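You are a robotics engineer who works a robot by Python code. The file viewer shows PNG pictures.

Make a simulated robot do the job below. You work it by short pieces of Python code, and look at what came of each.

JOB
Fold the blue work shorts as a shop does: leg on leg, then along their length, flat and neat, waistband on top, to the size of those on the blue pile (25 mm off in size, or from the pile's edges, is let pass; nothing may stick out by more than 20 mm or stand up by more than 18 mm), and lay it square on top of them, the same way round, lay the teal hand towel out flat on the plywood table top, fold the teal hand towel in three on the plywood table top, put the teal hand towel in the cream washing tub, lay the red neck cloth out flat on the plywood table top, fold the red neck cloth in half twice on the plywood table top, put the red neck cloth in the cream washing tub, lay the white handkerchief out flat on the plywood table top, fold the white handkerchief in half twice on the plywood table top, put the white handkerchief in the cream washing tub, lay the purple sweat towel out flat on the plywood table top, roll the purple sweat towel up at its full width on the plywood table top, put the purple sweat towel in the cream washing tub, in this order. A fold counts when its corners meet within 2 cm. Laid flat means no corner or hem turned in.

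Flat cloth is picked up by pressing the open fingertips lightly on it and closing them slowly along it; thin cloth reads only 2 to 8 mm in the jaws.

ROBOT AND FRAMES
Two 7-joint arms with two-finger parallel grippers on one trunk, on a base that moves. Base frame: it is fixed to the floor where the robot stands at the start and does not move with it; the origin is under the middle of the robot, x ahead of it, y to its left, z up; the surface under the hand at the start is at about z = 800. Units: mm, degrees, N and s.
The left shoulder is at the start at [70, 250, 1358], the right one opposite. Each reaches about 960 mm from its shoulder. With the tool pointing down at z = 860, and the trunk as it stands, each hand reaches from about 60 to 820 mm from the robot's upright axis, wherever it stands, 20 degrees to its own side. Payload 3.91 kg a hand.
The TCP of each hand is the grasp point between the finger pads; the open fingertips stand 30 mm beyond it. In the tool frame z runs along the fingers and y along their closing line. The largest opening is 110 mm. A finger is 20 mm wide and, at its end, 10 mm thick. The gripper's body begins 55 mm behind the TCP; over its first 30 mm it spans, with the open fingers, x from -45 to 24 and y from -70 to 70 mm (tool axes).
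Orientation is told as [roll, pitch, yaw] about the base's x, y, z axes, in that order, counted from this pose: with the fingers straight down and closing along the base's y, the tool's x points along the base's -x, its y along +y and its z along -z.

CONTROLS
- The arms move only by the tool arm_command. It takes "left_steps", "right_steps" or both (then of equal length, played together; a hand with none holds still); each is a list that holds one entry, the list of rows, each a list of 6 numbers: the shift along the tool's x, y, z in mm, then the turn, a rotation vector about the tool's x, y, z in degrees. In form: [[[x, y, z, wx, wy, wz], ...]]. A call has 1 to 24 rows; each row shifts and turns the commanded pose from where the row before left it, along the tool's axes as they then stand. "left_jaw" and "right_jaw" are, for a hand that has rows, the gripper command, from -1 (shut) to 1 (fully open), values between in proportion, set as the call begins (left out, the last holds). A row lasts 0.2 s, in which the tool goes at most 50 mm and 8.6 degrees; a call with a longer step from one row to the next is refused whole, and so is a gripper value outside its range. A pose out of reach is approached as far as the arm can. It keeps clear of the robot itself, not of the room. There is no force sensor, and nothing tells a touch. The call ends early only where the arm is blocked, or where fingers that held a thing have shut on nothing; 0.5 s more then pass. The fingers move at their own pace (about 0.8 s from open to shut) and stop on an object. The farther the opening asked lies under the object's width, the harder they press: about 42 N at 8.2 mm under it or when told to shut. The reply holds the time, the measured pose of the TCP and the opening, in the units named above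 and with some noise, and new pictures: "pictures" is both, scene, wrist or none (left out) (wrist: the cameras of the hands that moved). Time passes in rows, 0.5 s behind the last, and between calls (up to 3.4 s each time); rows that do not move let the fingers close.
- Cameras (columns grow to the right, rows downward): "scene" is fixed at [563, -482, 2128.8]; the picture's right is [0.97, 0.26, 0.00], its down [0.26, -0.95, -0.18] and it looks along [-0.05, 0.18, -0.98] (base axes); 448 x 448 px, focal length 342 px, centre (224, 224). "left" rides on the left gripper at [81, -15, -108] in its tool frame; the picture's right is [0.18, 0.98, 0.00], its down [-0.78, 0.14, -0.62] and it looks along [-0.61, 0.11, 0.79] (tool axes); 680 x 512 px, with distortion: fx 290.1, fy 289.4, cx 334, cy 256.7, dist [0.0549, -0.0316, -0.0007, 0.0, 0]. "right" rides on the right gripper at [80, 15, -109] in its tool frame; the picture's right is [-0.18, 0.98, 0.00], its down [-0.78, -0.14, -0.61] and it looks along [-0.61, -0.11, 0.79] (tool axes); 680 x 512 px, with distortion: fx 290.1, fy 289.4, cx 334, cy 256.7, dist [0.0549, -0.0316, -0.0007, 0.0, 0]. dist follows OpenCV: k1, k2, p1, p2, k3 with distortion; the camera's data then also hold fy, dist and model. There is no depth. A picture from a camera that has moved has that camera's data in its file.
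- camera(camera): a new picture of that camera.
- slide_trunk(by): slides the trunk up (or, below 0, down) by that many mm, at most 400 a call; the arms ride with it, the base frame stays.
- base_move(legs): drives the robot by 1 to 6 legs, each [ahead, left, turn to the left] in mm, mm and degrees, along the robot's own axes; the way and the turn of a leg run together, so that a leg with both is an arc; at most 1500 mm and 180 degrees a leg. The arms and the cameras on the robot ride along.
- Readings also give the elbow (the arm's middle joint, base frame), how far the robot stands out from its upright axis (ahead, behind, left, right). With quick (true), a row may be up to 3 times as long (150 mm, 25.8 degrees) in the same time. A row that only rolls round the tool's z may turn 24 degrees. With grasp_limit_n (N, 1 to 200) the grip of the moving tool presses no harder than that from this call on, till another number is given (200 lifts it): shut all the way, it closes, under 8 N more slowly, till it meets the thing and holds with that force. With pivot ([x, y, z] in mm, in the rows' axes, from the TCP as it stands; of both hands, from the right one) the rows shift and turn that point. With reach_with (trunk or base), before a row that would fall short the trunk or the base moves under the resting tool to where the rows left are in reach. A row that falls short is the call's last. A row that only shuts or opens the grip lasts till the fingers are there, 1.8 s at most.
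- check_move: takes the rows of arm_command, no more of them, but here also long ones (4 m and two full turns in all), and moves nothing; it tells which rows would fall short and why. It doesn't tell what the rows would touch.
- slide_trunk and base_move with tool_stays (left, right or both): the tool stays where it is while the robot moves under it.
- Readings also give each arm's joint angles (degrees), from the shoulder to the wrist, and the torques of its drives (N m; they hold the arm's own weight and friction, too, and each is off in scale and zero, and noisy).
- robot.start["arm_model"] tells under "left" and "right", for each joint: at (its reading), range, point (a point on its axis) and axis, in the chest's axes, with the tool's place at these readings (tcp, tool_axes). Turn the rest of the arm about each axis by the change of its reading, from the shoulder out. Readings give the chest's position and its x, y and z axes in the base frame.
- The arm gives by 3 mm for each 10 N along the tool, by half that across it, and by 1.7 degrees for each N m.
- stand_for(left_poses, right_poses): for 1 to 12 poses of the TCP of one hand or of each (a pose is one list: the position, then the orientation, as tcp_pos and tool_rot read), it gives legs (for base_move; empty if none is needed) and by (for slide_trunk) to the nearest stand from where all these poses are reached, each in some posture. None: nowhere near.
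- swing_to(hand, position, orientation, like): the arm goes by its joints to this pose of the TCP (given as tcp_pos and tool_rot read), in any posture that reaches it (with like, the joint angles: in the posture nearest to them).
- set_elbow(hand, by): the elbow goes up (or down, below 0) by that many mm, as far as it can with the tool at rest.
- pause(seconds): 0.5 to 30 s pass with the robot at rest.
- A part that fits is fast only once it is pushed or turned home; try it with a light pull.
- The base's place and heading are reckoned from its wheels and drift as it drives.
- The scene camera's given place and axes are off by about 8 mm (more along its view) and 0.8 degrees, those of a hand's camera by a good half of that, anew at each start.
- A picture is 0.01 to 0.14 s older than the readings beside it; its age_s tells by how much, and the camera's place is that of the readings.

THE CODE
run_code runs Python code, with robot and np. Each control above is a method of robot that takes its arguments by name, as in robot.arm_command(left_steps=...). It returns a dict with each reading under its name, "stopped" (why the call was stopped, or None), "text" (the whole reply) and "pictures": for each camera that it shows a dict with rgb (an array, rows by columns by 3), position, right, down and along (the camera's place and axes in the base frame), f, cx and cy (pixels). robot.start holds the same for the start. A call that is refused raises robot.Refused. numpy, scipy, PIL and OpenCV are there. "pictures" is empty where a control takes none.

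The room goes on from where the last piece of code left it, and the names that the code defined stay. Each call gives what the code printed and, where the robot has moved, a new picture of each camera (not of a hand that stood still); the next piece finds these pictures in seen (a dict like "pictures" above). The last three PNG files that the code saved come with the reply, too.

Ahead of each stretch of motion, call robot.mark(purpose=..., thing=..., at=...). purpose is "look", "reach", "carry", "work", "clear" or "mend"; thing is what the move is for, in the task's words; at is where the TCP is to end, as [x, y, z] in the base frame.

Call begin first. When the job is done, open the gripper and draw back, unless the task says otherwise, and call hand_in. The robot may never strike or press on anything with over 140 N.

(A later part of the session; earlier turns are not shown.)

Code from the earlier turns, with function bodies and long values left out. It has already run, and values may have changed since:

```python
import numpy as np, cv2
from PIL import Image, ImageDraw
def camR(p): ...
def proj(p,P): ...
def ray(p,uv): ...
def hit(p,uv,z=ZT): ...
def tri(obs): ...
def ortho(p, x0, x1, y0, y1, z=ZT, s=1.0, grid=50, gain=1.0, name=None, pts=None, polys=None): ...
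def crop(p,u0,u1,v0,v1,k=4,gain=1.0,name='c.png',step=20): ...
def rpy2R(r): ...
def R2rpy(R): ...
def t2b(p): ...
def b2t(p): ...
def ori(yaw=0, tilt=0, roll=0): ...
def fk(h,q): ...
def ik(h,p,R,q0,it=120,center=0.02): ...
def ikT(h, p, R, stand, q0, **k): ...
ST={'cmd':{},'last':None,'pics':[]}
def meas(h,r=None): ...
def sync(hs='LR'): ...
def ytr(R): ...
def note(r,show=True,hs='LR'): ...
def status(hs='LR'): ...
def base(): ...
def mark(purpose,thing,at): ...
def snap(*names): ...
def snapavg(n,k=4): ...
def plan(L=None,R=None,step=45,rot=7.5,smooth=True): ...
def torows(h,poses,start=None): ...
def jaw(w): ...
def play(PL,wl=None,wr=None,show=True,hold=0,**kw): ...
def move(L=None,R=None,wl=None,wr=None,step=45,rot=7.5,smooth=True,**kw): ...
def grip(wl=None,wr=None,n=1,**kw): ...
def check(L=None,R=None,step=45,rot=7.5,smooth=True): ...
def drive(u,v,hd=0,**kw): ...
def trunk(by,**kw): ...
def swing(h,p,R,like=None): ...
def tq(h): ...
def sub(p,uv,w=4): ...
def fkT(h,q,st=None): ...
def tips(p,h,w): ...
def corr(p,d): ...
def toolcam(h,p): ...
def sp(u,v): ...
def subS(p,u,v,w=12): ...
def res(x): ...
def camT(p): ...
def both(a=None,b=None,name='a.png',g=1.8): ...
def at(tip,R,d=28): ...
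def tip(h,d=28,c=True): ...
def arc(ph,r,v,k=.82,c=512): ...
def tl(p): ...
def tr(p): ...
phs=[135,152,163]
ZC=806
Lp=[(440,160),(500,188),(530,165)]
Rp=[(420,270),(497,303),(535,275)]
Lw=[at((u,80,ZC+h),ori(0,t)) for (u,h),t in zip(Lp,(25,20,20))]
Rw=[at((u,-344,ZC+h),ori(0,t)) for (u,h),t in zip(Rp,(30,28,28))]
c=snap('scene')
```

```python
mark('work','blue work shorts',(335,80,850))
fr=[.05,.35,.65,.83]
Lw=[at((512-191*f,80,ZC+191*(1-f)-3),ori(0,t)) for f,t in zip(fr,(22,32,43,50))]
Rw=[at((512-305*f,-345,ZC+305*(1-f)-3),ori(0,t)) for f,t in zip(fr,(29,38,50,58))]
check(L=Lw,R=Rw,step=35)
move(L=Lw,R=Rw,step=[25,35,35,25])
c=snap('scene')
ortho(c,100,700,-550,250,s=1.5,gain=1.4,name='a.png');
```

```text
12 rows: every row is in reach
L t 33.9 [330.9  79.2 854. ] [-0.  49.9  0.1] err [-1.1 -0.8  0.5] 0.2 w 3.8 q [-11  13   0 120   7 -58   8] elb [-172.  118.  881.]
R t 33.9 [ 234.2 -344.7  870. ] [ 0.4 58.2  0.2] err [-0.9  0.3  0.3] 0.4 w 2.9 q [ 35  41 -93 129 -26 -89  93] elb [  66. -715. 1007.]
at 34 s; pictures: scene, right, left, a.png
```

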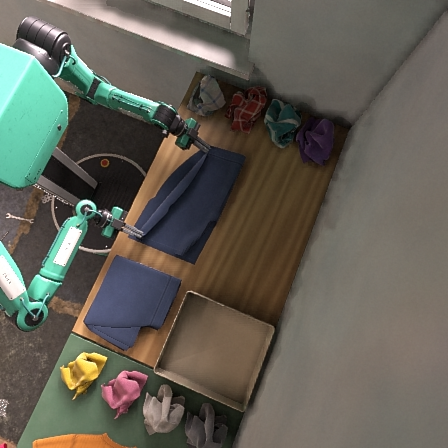

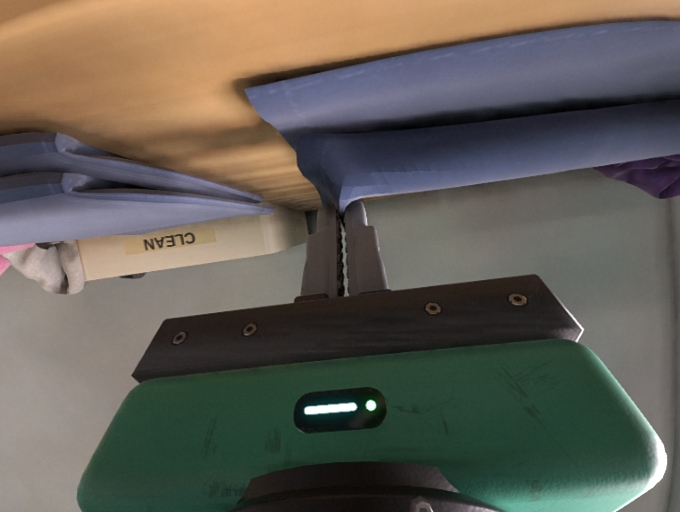

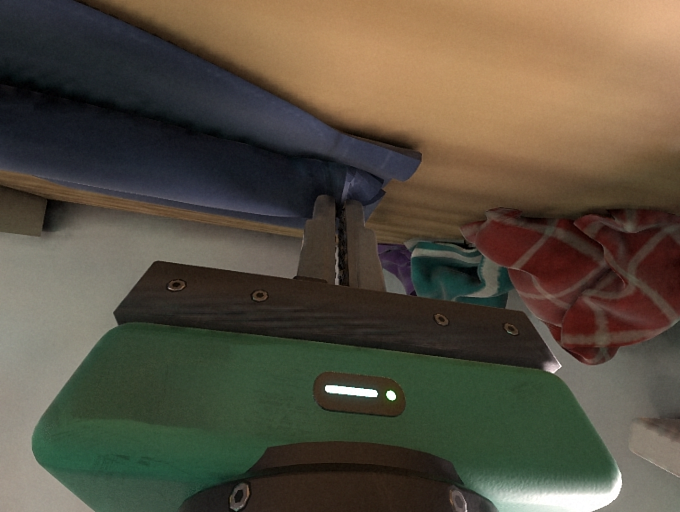

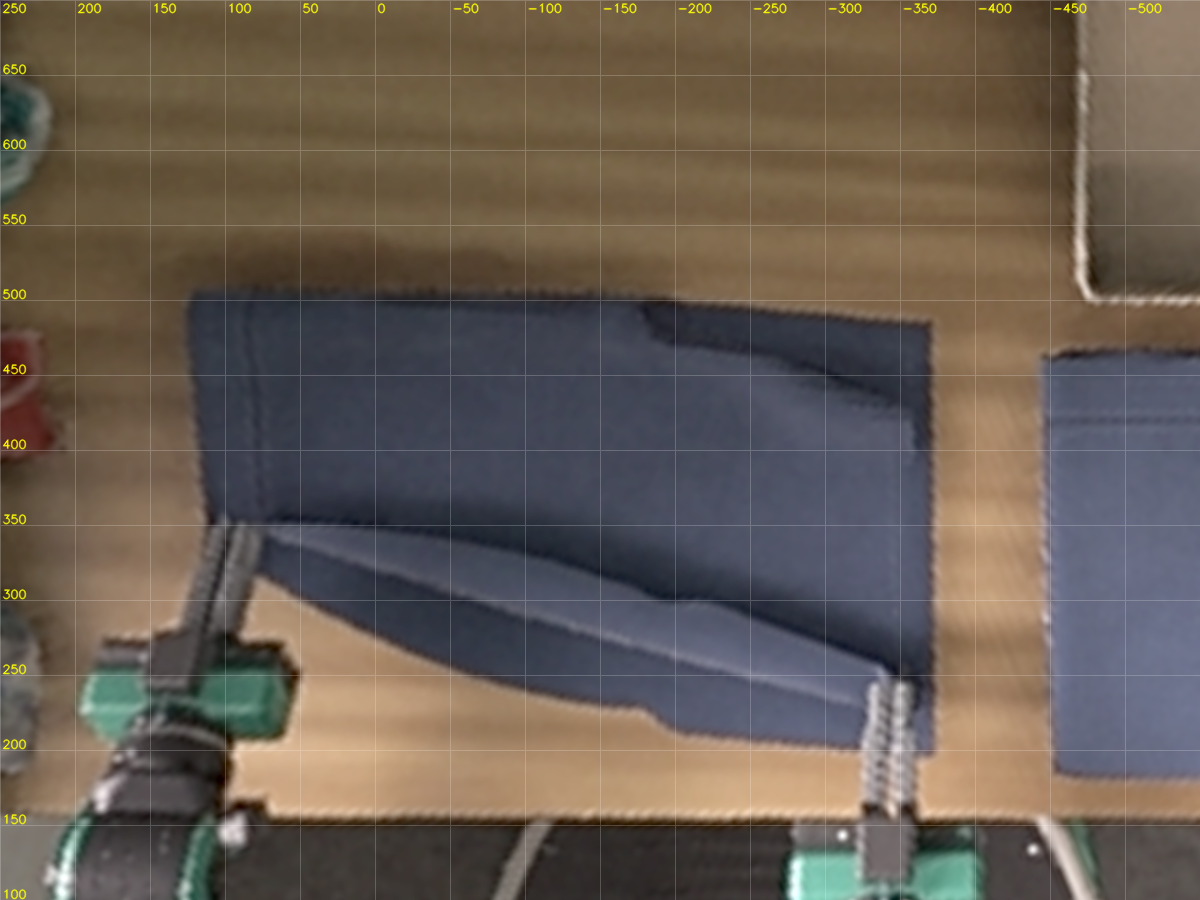

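```python
c=snapavg('scene',8)
def enh(im,lo=None,hi=None):
    f=im.astype(np.float32);g=f.mean(2);lo=np.percentile(g,1) if lo is None else lo;hi=np.percentile(g,80) if hi is None else hi
    return np.clip((f-lo*.7)/(hi-lo*.7)*220,0,255).astype(np.uint8)
im=ortho(c,170,560,-420,150,s=2.5,grid=0);Image.fromarray(enh(im,40,110)).save('a.png')
r_=snapavg('right');crop(r_,200,680,0,240,k=3,gain=1.3,name='b.png')
l_=snapavg('left');crop(l_,0,480,0,260,k=3,gain=2,name='c.png');
```

```text
at 34 s; pictures: a.png, b.png, c.png
```

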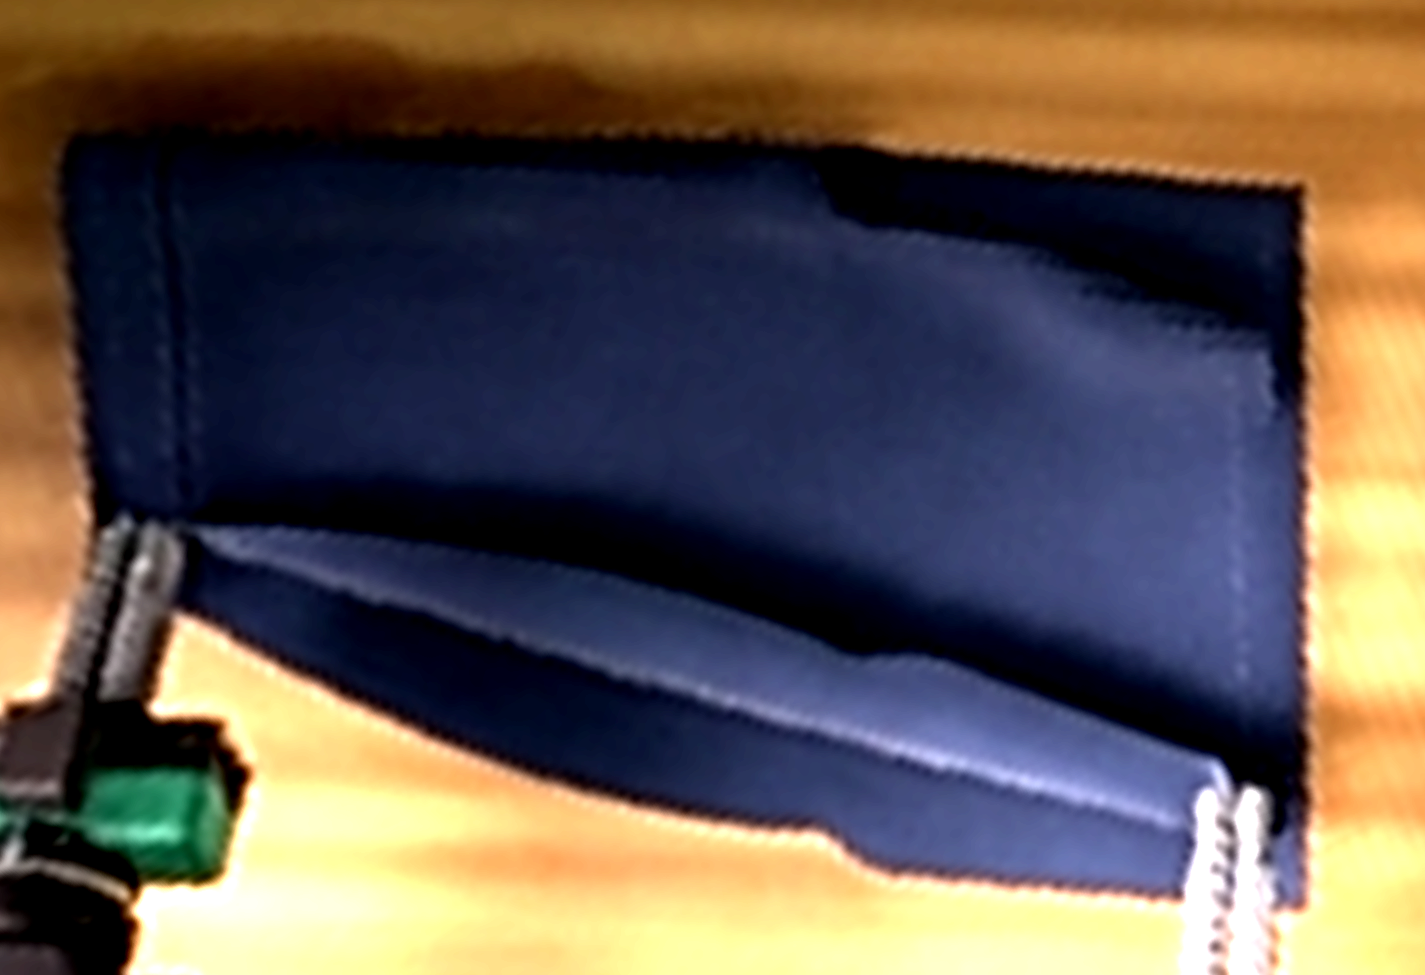

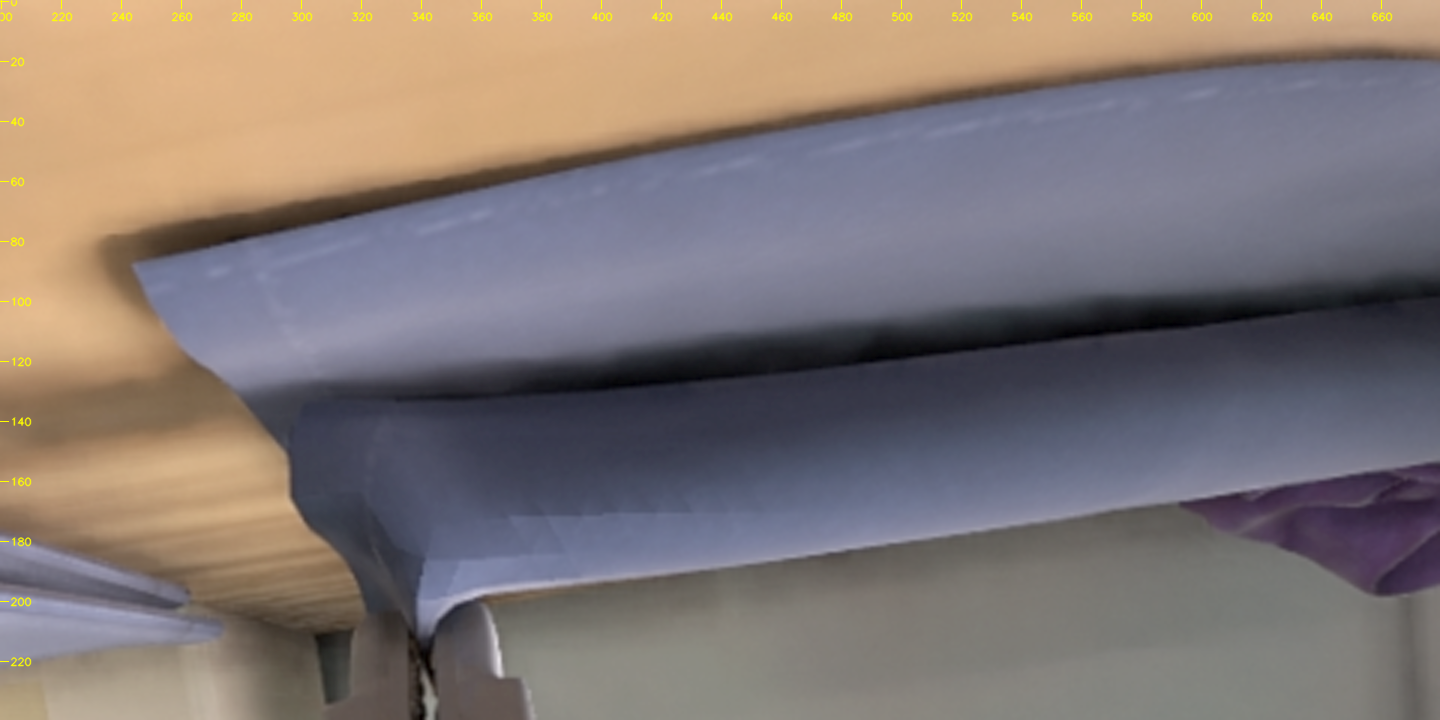

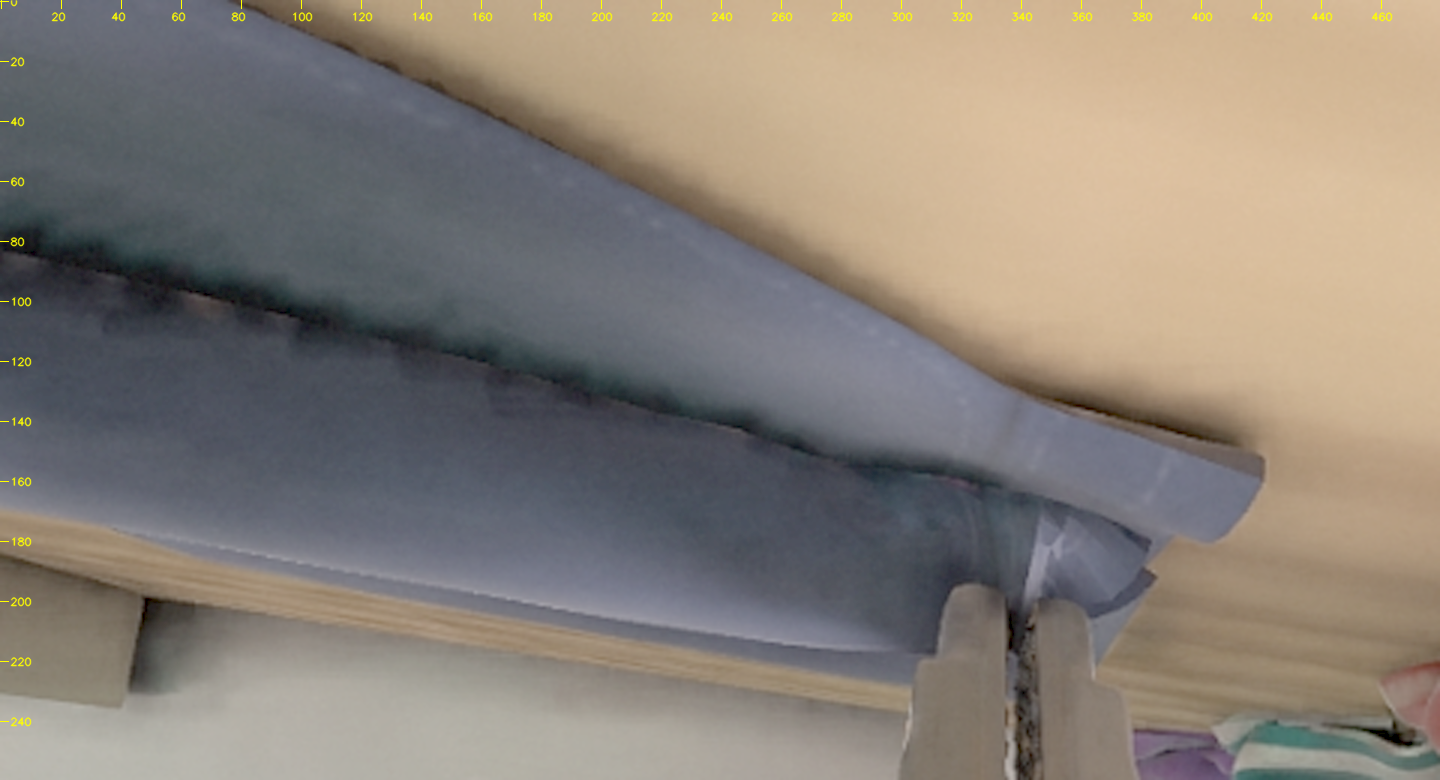

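```python
mark('mend','blue work shorts',(540,-345,1105))
Lp=[(430,110),(503,180),(535,163)];Rp=[(385,180),(497,293),(550,276)]
Lw=[at((u,80,ZC+h),ori(0,t)) for (u,h),t in zip(Lp,(36,22,20))];Rw=[at((u,-345,ZC+h),ori(0,t)) for (u,h),t in zip(Rp,(38,20,15))]
move(L=Lw,R=Rw,step=[40,40,20])
c=snap('scene')
ortho(c,100,700,-550,250,s=1.5,gain=1.4,name='a.png');
r_=snapavg('right');crop(r_,200,680,0,240,k=3,gain=1.8,name='b.png');
```

```text
L t 37.3 [525.   79.5 996. ] [-0.4 20.1 -0.4] err [-0.4 -0.5  0.7] 0.6 w 3.8 q [  39   13   -7   89   15 -106    6] elb [145. 117. 977.]
R t 37.3 [ 542.3 -343.6 1110.5] [ 0.4 15.   0. ] err [-0.5  1.4  1.5] 0.4 w 2.9 q [ 76  23 -62  80  60 -99  48] elb [ 253. -608. 1184.]
at 39 s; pictures: scene, right, left, a.png, b.png
```

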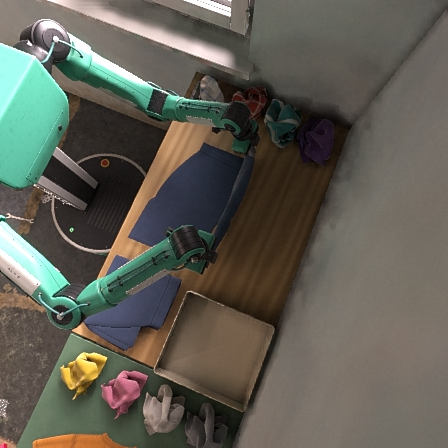

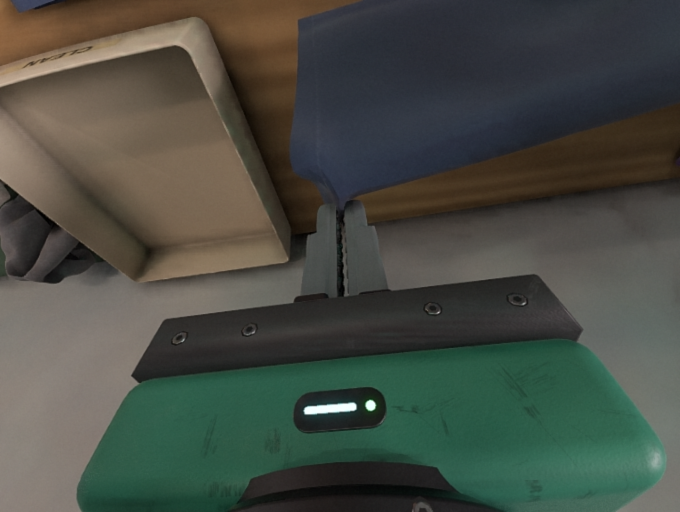

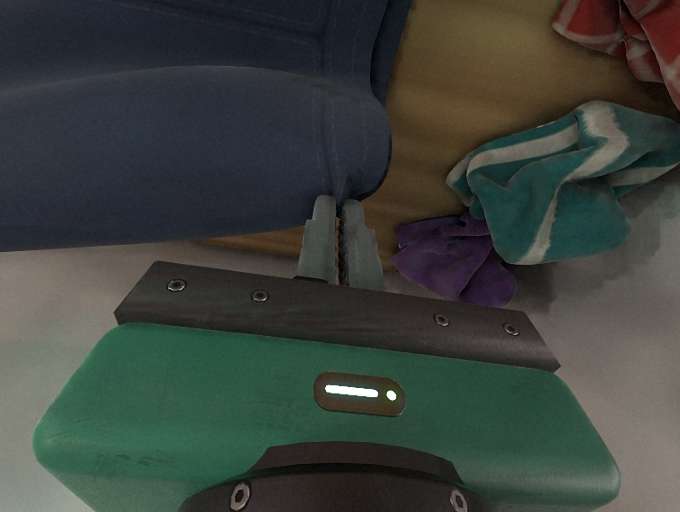

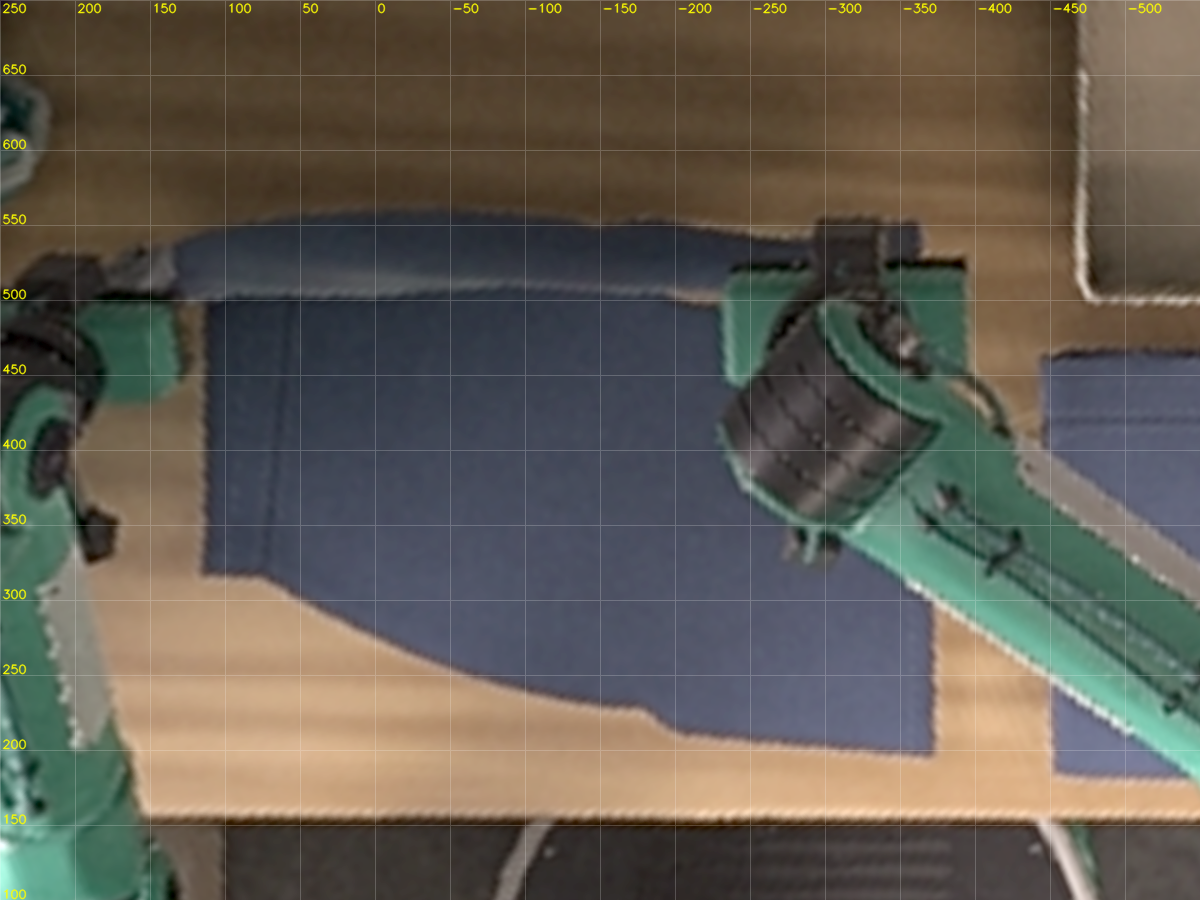

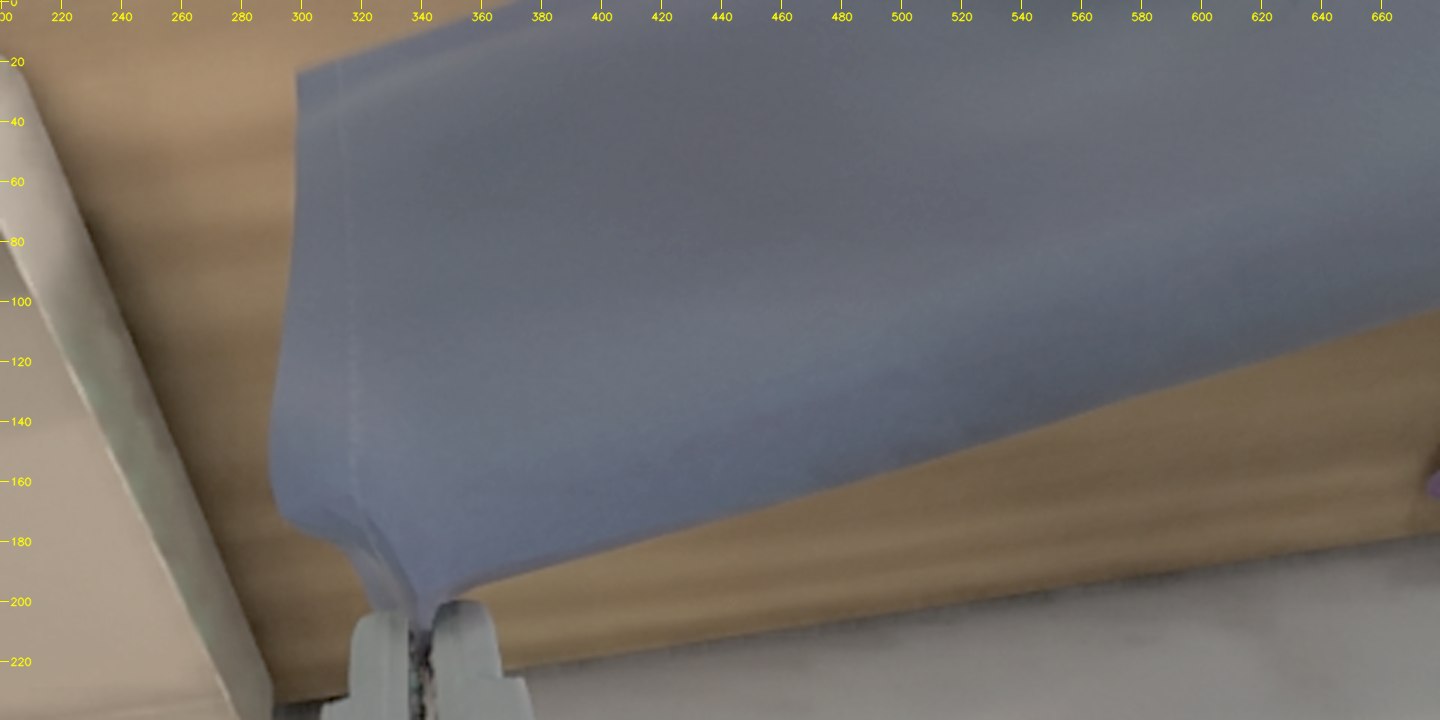

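```python
for z in(803,815,830): print(hit(r_,(298,24),z),hit(r_,(299,42),z),hit(r_,(370,0),z))
print(r_['position'],tip('R'))
l_=snapavg('left');crop(l_,0,480,0,260,k=3,gain=2.2,name='c.png');
```

```text
[ 529.8 -370.4  803. ] [ 545.6 -373.6  803. ] [ 524.  -292.2  803. ]
[ 526.9 -369.3  815. ] [ 542.2 -372.4  815. ] [ 521.3 -293.4  815. ]
[ 523.2 -367.9  830. ] [ 537.9 -370.9  830. ] [ 517.9 -295.   830. ]
[ 433.6 -333.8 1198.8] [ 550. -345. 1082.]
at 39 s; pictures: c.png
```

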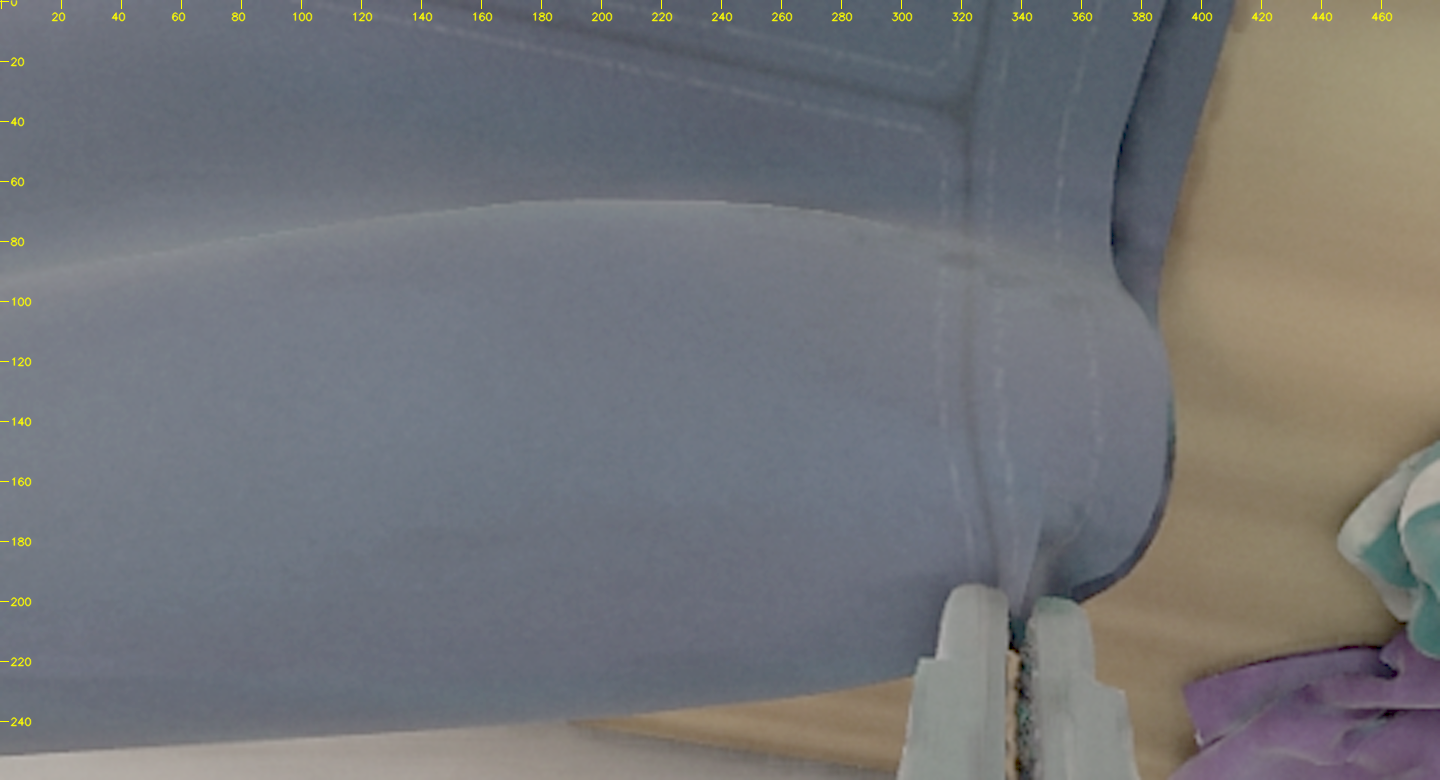

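```python
move(L=[at((527,80,ZC+175),ori(0,20))],R=[at((545,-345,ZC+302),ori(0,15))],step=15)
r_=snapavg('right');crop(r_,200,680,0,240,k=3,gain=1.8,name='b.png');
```

```text
L t 40.2 [ 516.2   79.4 1008.1] [-0.1 20.   0. ] err [-1.3 -0.6  0.8] 0.1 w 3.8 q [  39   13   -7   91   15 -108    7] elb [145. 118. 977.]
R t 40.2 [ 537.  -343.3 1135.9] [-0.1 14.9  0.3] err [-0.7  1.7  0.9] 0.3 w 2.9 q [  77   23  -61   81   62 -101   49] elb [ 254. -607. 1195.]
at 41 s; pictures: scene, right, left, b.png
```

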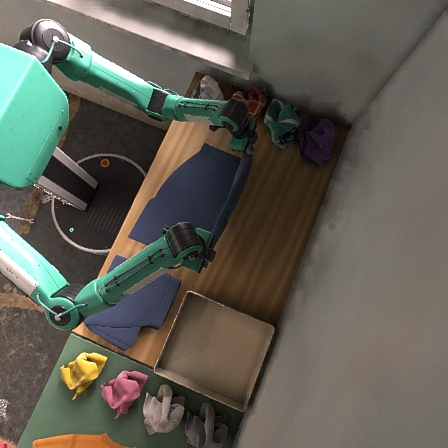

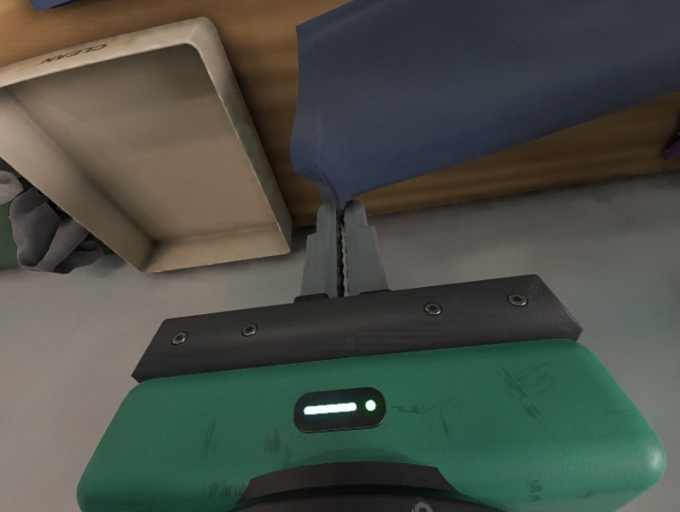

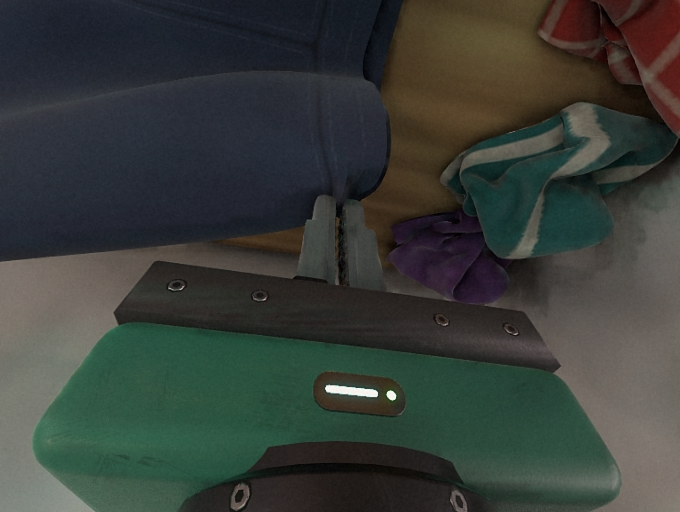

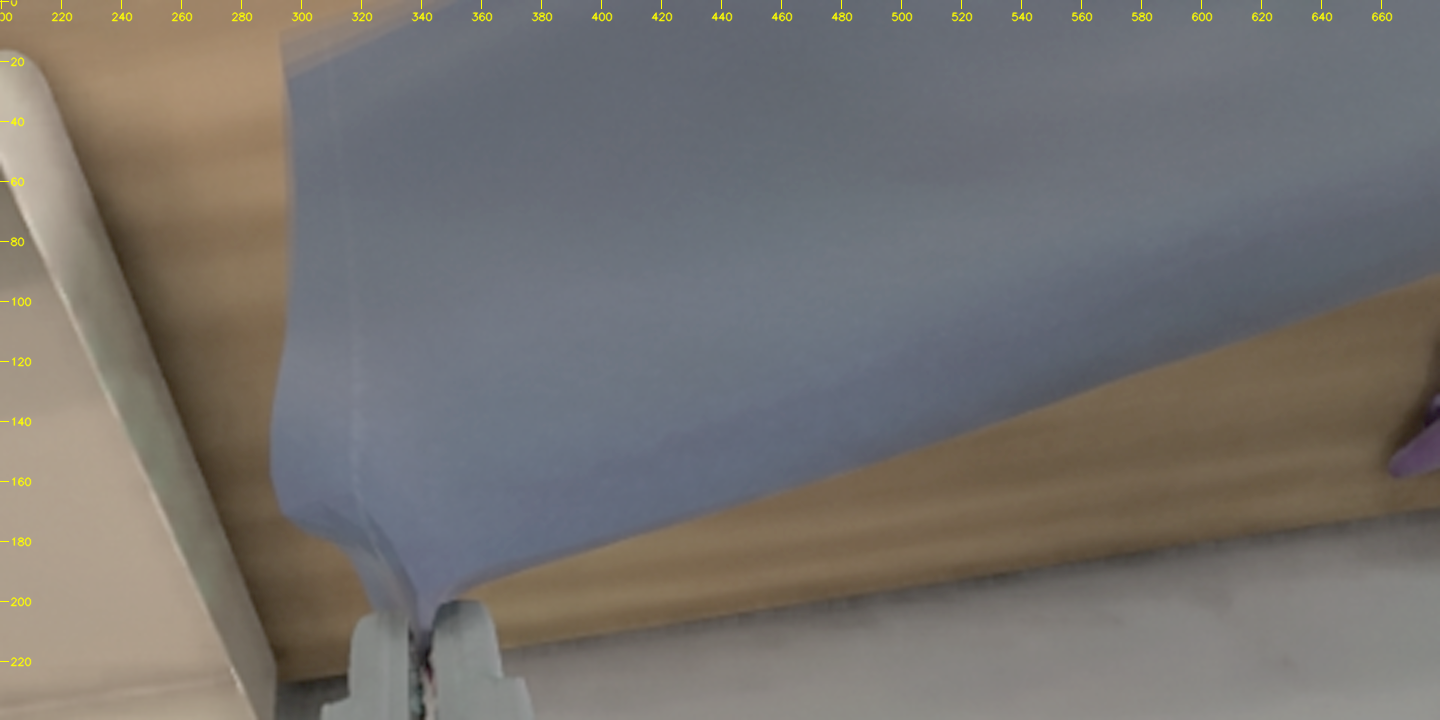

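```python
mark('work','blue work shorts',(335,80,850))
Rp=[(500,293,17),(455,275,21),(430,238,26)];Lp=[(500,178,21),(472,160,24),(457,140,28)]
for f in np.linspace(.27,.85,9)[1:]:
    Rp.append((512-305*f,305*(1-f)+0,np.interp(f,[.27,.85],[26,62])));Lp.append((512-191*f,191*(1-f)-2,np.interp(f,[.27,.85],[28,50])))
play({'L':[at((u,80,ZC+h),ori(0,t)) for u,h,t in Lp],'R':[at((u,-346,ZC+h),ori(0,t)) for u,h,t in Rp]})
c=snapavg('scene')
ortho(c,100,700,-550,250,s=1.5,gain=1.6,name='a.png');
```

```text
Traceback (most recent call last):
  File "code25", line 6, in <module>
    play({'L':[at((u,80,ZC+h),ori(0,t)) for u,h,t in Lp],'R':[at((u,-346,ZC+h),ori(0,t)) for u,h,t in Rp]})
    ~~~~^^^^^^^^^^^^^^^^^^^^^^^^^^^^^^^^^^^^^^^^^^^^^^^^^^^^^^^^^^^^^^^^^^^^^^^^^^^^^^^^^^^^^^^^^^^^^^^^^^^
Refused: row 2 steps farther than a row can; nothing moved
at 41 s; pictures: scene
```

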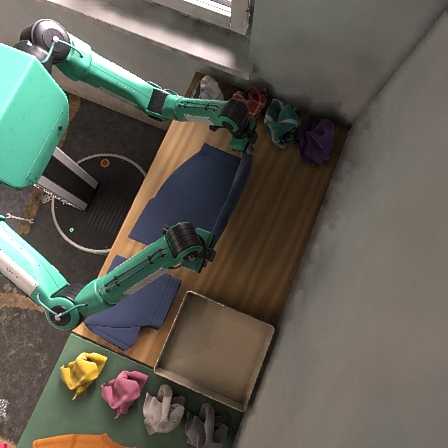

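```python
Rp[0]=(499,293,17);Rp[1]=(456,276,19);Rp[2]=(430,239,23)
play({'L':[at((u,80,ZC+h),ori(0,t)) for u,h,t in Lp],'R':[at((u,-346,ZC+h),ori(0,t)) for u,h,t in Rp]})
c=snapavg('scene')
ortho(c,100,700,-550,250,s=1.5,gain=1.6,name='a.png');
```

```text
L t 44.0 [327.3  78.9 851.8] [-0.1 50.1  0.1] err [-0.9 -1.1  1.2] 0.2 w 3.8 q [-12  13  -1 120   7 -58   8] elb [-176.  122.  882.]
R t 44.0 [ 226.1 -345.6  865.1] [ 0.4 62.3  0.2] err [-1.9  0.4  0.2] 0.6 w 2.9 q [ 34  41 -96 128 -32 -89  96] elb [  62. -714. 1003.]
at 44 s; pictures: scene, right, left, a.png
```

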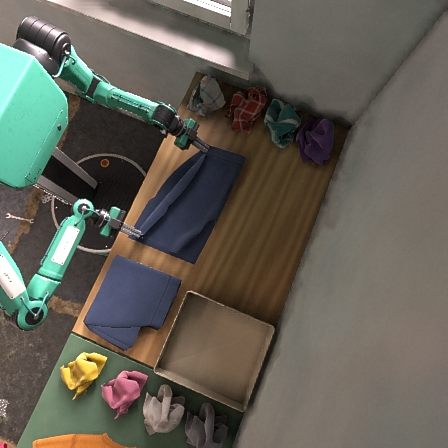

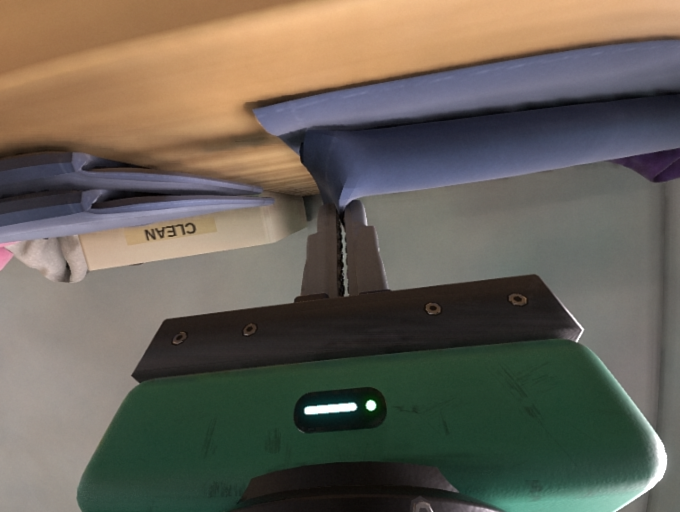

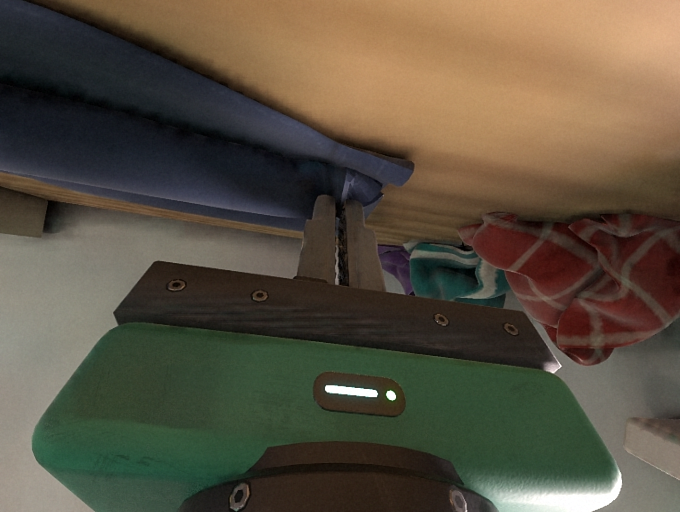

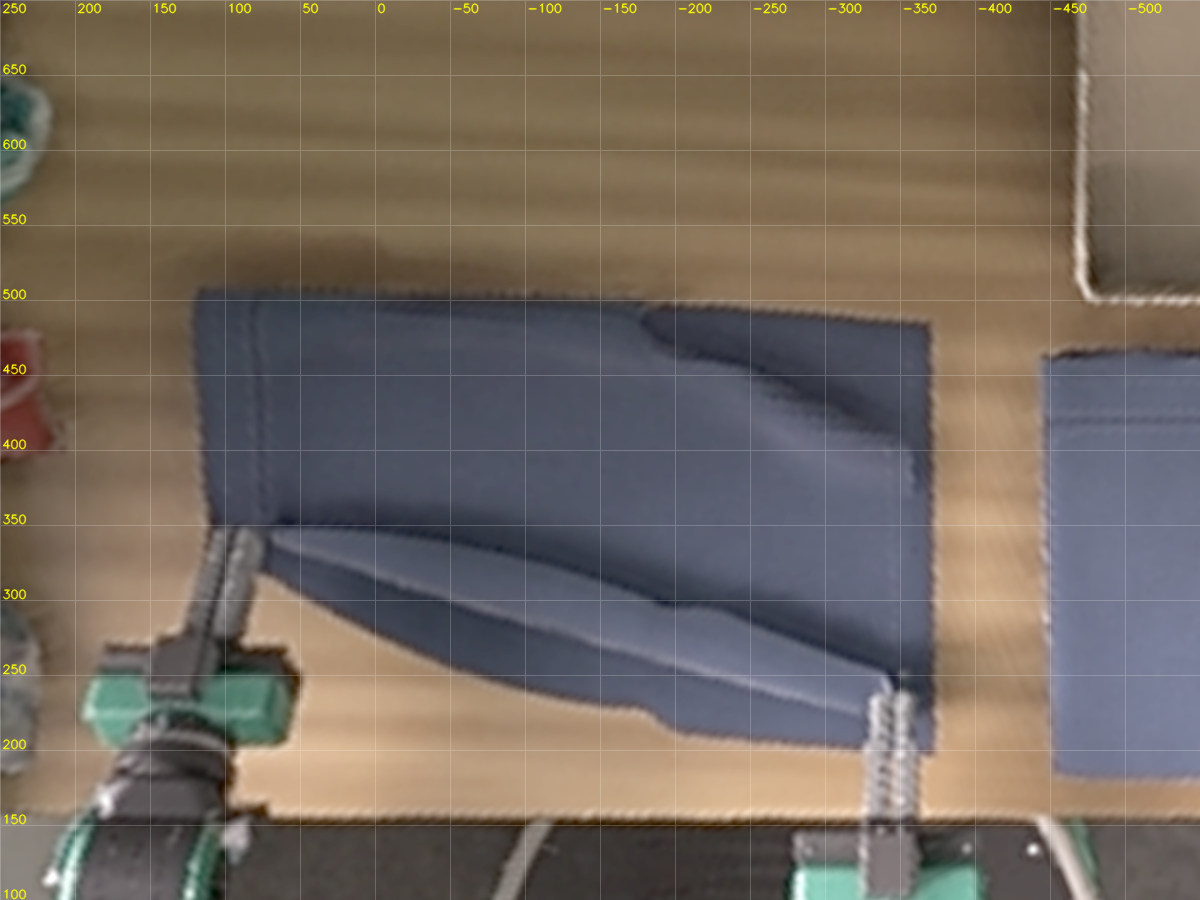

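```python
mark('mend','blue work shorts',(560,-345,1110))
Lp=[(430,110),(500,175),(515,172),(512,165)];Rp=[(385,185),(497,300),(560,300),(568,279)]
Lw=[at((u,80,ZC+h),ori(0,t)) for (u,h),t in zip(Lp,(36,22,20,20))];Rw=[at((u,-345,ZC+h),ori(0,t)) for (u,h),t in zip(Rp,(36,14,10,10))]
move(L=Lw,R=Rw,step=[40,35,15,8])
ims=[]
r_=snap('right');ims.append(crop(r_,220,520,0,220,k=2,gain=1.8,name=None))
move(L=[at((497,80,ZC+162),ori(0,21))],R=[at((525,-345,ZC+279),ori(0,10))],step=9)
r_=snap('right');ims.append(crop(r_,220,520,0,220,k=2,gain=1.8,name=None))
Image.fromarray(np.hstack(ims)).save('a.png')
```

```text
L t 48.2 [502.9  79.3 998.9] [-0.3 20.1 -0.1] err [ 0.5 -0.7  1.6] 0.4 w 3.8 q [  37   13   -7   94   16 -108    7] elb [132. 122. 968.]
R t 48.2 [ 563.1 -343.5 1114.4] [-0.1 10.1  0.2] err [-0.1  1.5  1.8] 0.2 w 2.9 q [  78   19  -62   71   63 -101   44] elb [ 262. -584. 1196.]
L t 49.9 [486.5  79.8 994.3] [-0.  21.2 -0.3] err [-0.4 -0.2  0.2] 0.3 w 3.8 q [  34   14   -6   97   16 -108    8] elb [117. 124. 956.]
R t 49.9 [ 519.5 -343.5 1112.6] [-0.1 10.2  0.1] err [-0.7  1.5  0. ] 0.2 w 2.9 q [  75   23  -61   82   63 -104   50] elb [ 250. -608. 1180.]
at 50 s; pictures: scene, right, left, a.png
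```

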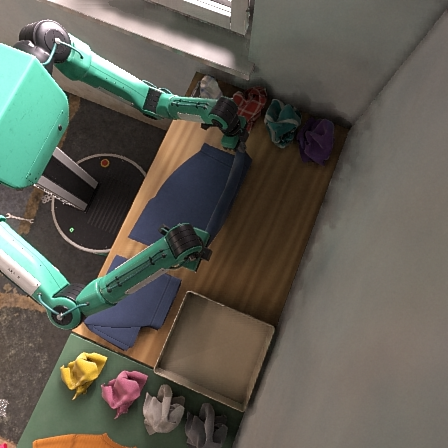

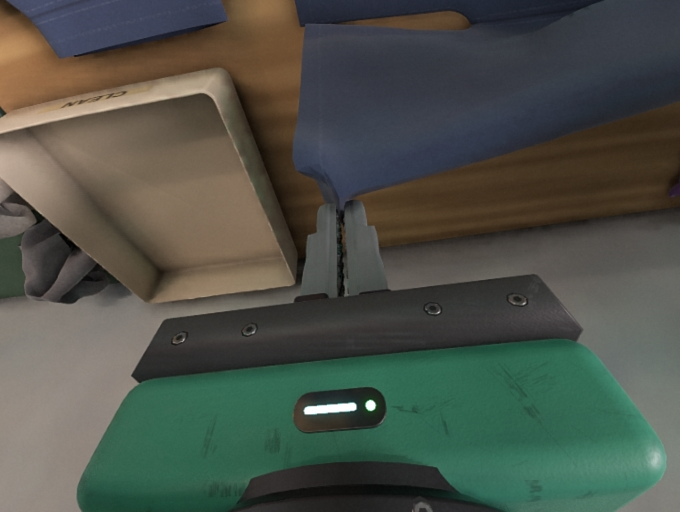

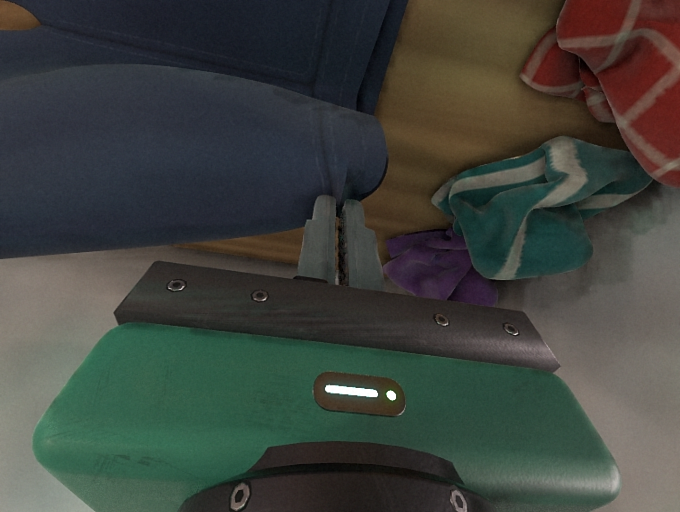

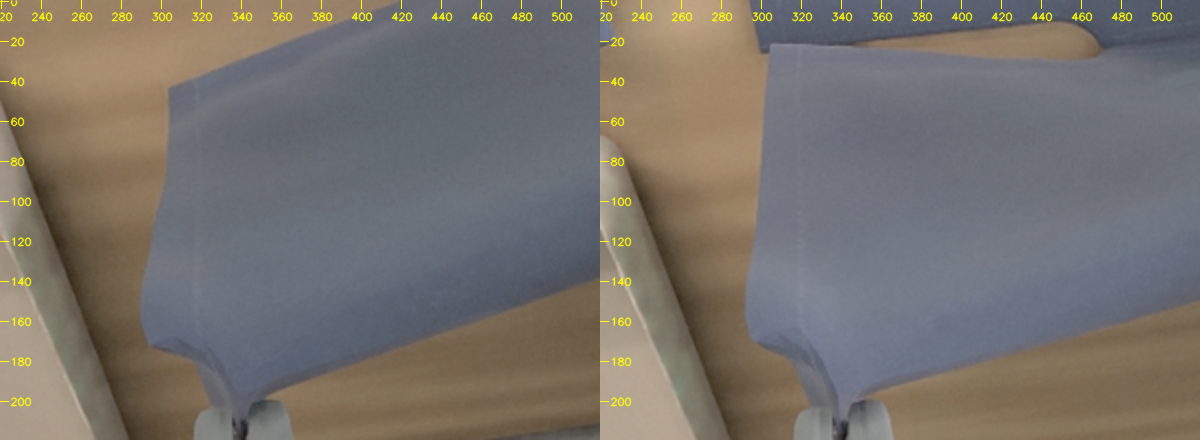

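```python
ims=[]
for i in range(6):
    r_=snap('right');ims.append(crop(r_,270,500,0,120,k=3,gain=1.8,name=None));print(r_['t'],end=' ')
Image.fromarray(np.vstack([np.hstack(ims[i:i+2]) for i in(0,2,4)])).save('a.png')
for z in(803,815,830,850): print(hit(r_,(304,22),z))
print(hit(r_,(300,26),803))
```

```text
None None None None None None [ 481.3 -365.   803. ]
[ 479.4 -364.   815. ]
[ 477.1 -362.9  830. ]
[ 474.  -361.3  850. ]
[ 483.8 -370.1  803. ]
at 51 s; pictures: a.png
```

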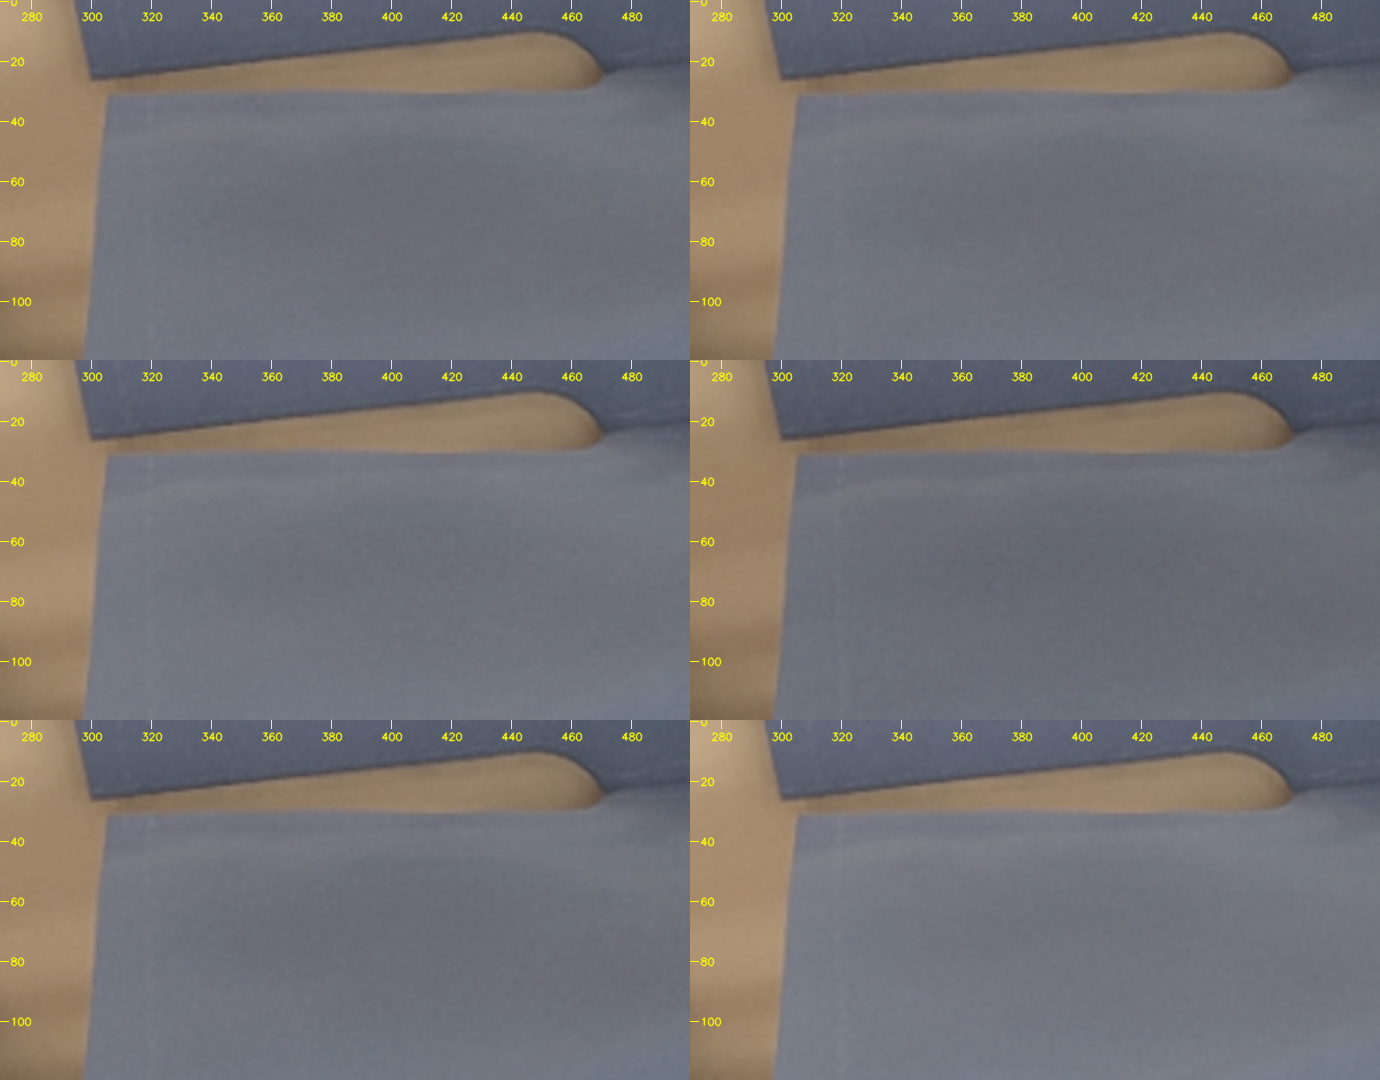

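```python
Lp=[(497,188),(478,197),(462,190),(462,172)];Rp=[(515,308),(478,322),(448,316),(448,288)]
Lw=[at((u,80,ZC+h),ori(0,t)) for (u,h),t in zip(Lp,(24,26,28,28))];Rw=[at((u,-345,ZC+h),ori(0,t)) for (u,h),t in zip(Rp,(12,13,14,14))]
check(L=Lw,R=Rw,step=14)
move(L=Lw,R=Rw,step=[16,14,12,8])
r_=snap('right');crop(r_,220,620,0,220,k=3,gain=1.8,name='a.png');
c=snap('scene');ortho(c,100,700,-550,250,s=1.5,gain=1.6,name='b.png');
```

```text
10 rows: every row is in reach
L t 54.1 [ 448.7   80.  1004. ] [-0.4 27.9 -0.2] err [-0.2 -0.   1.3] 0.4 w 3.8 q [  27   15   -4  109   16 -106    9] elb [ 79. 131. 932.]
R t 54.1 [ 440.6 -344.4 1122.1] [-0.1 13.9 -0.1] err [-0.6  0.6  0.9] 0.2 w 2.9 q [ 81  32 -72 101  72 -99  64] elb [ 231. -667. 1217.]
at 55 s; pictures: scene, right, left, a.png, b.png
```

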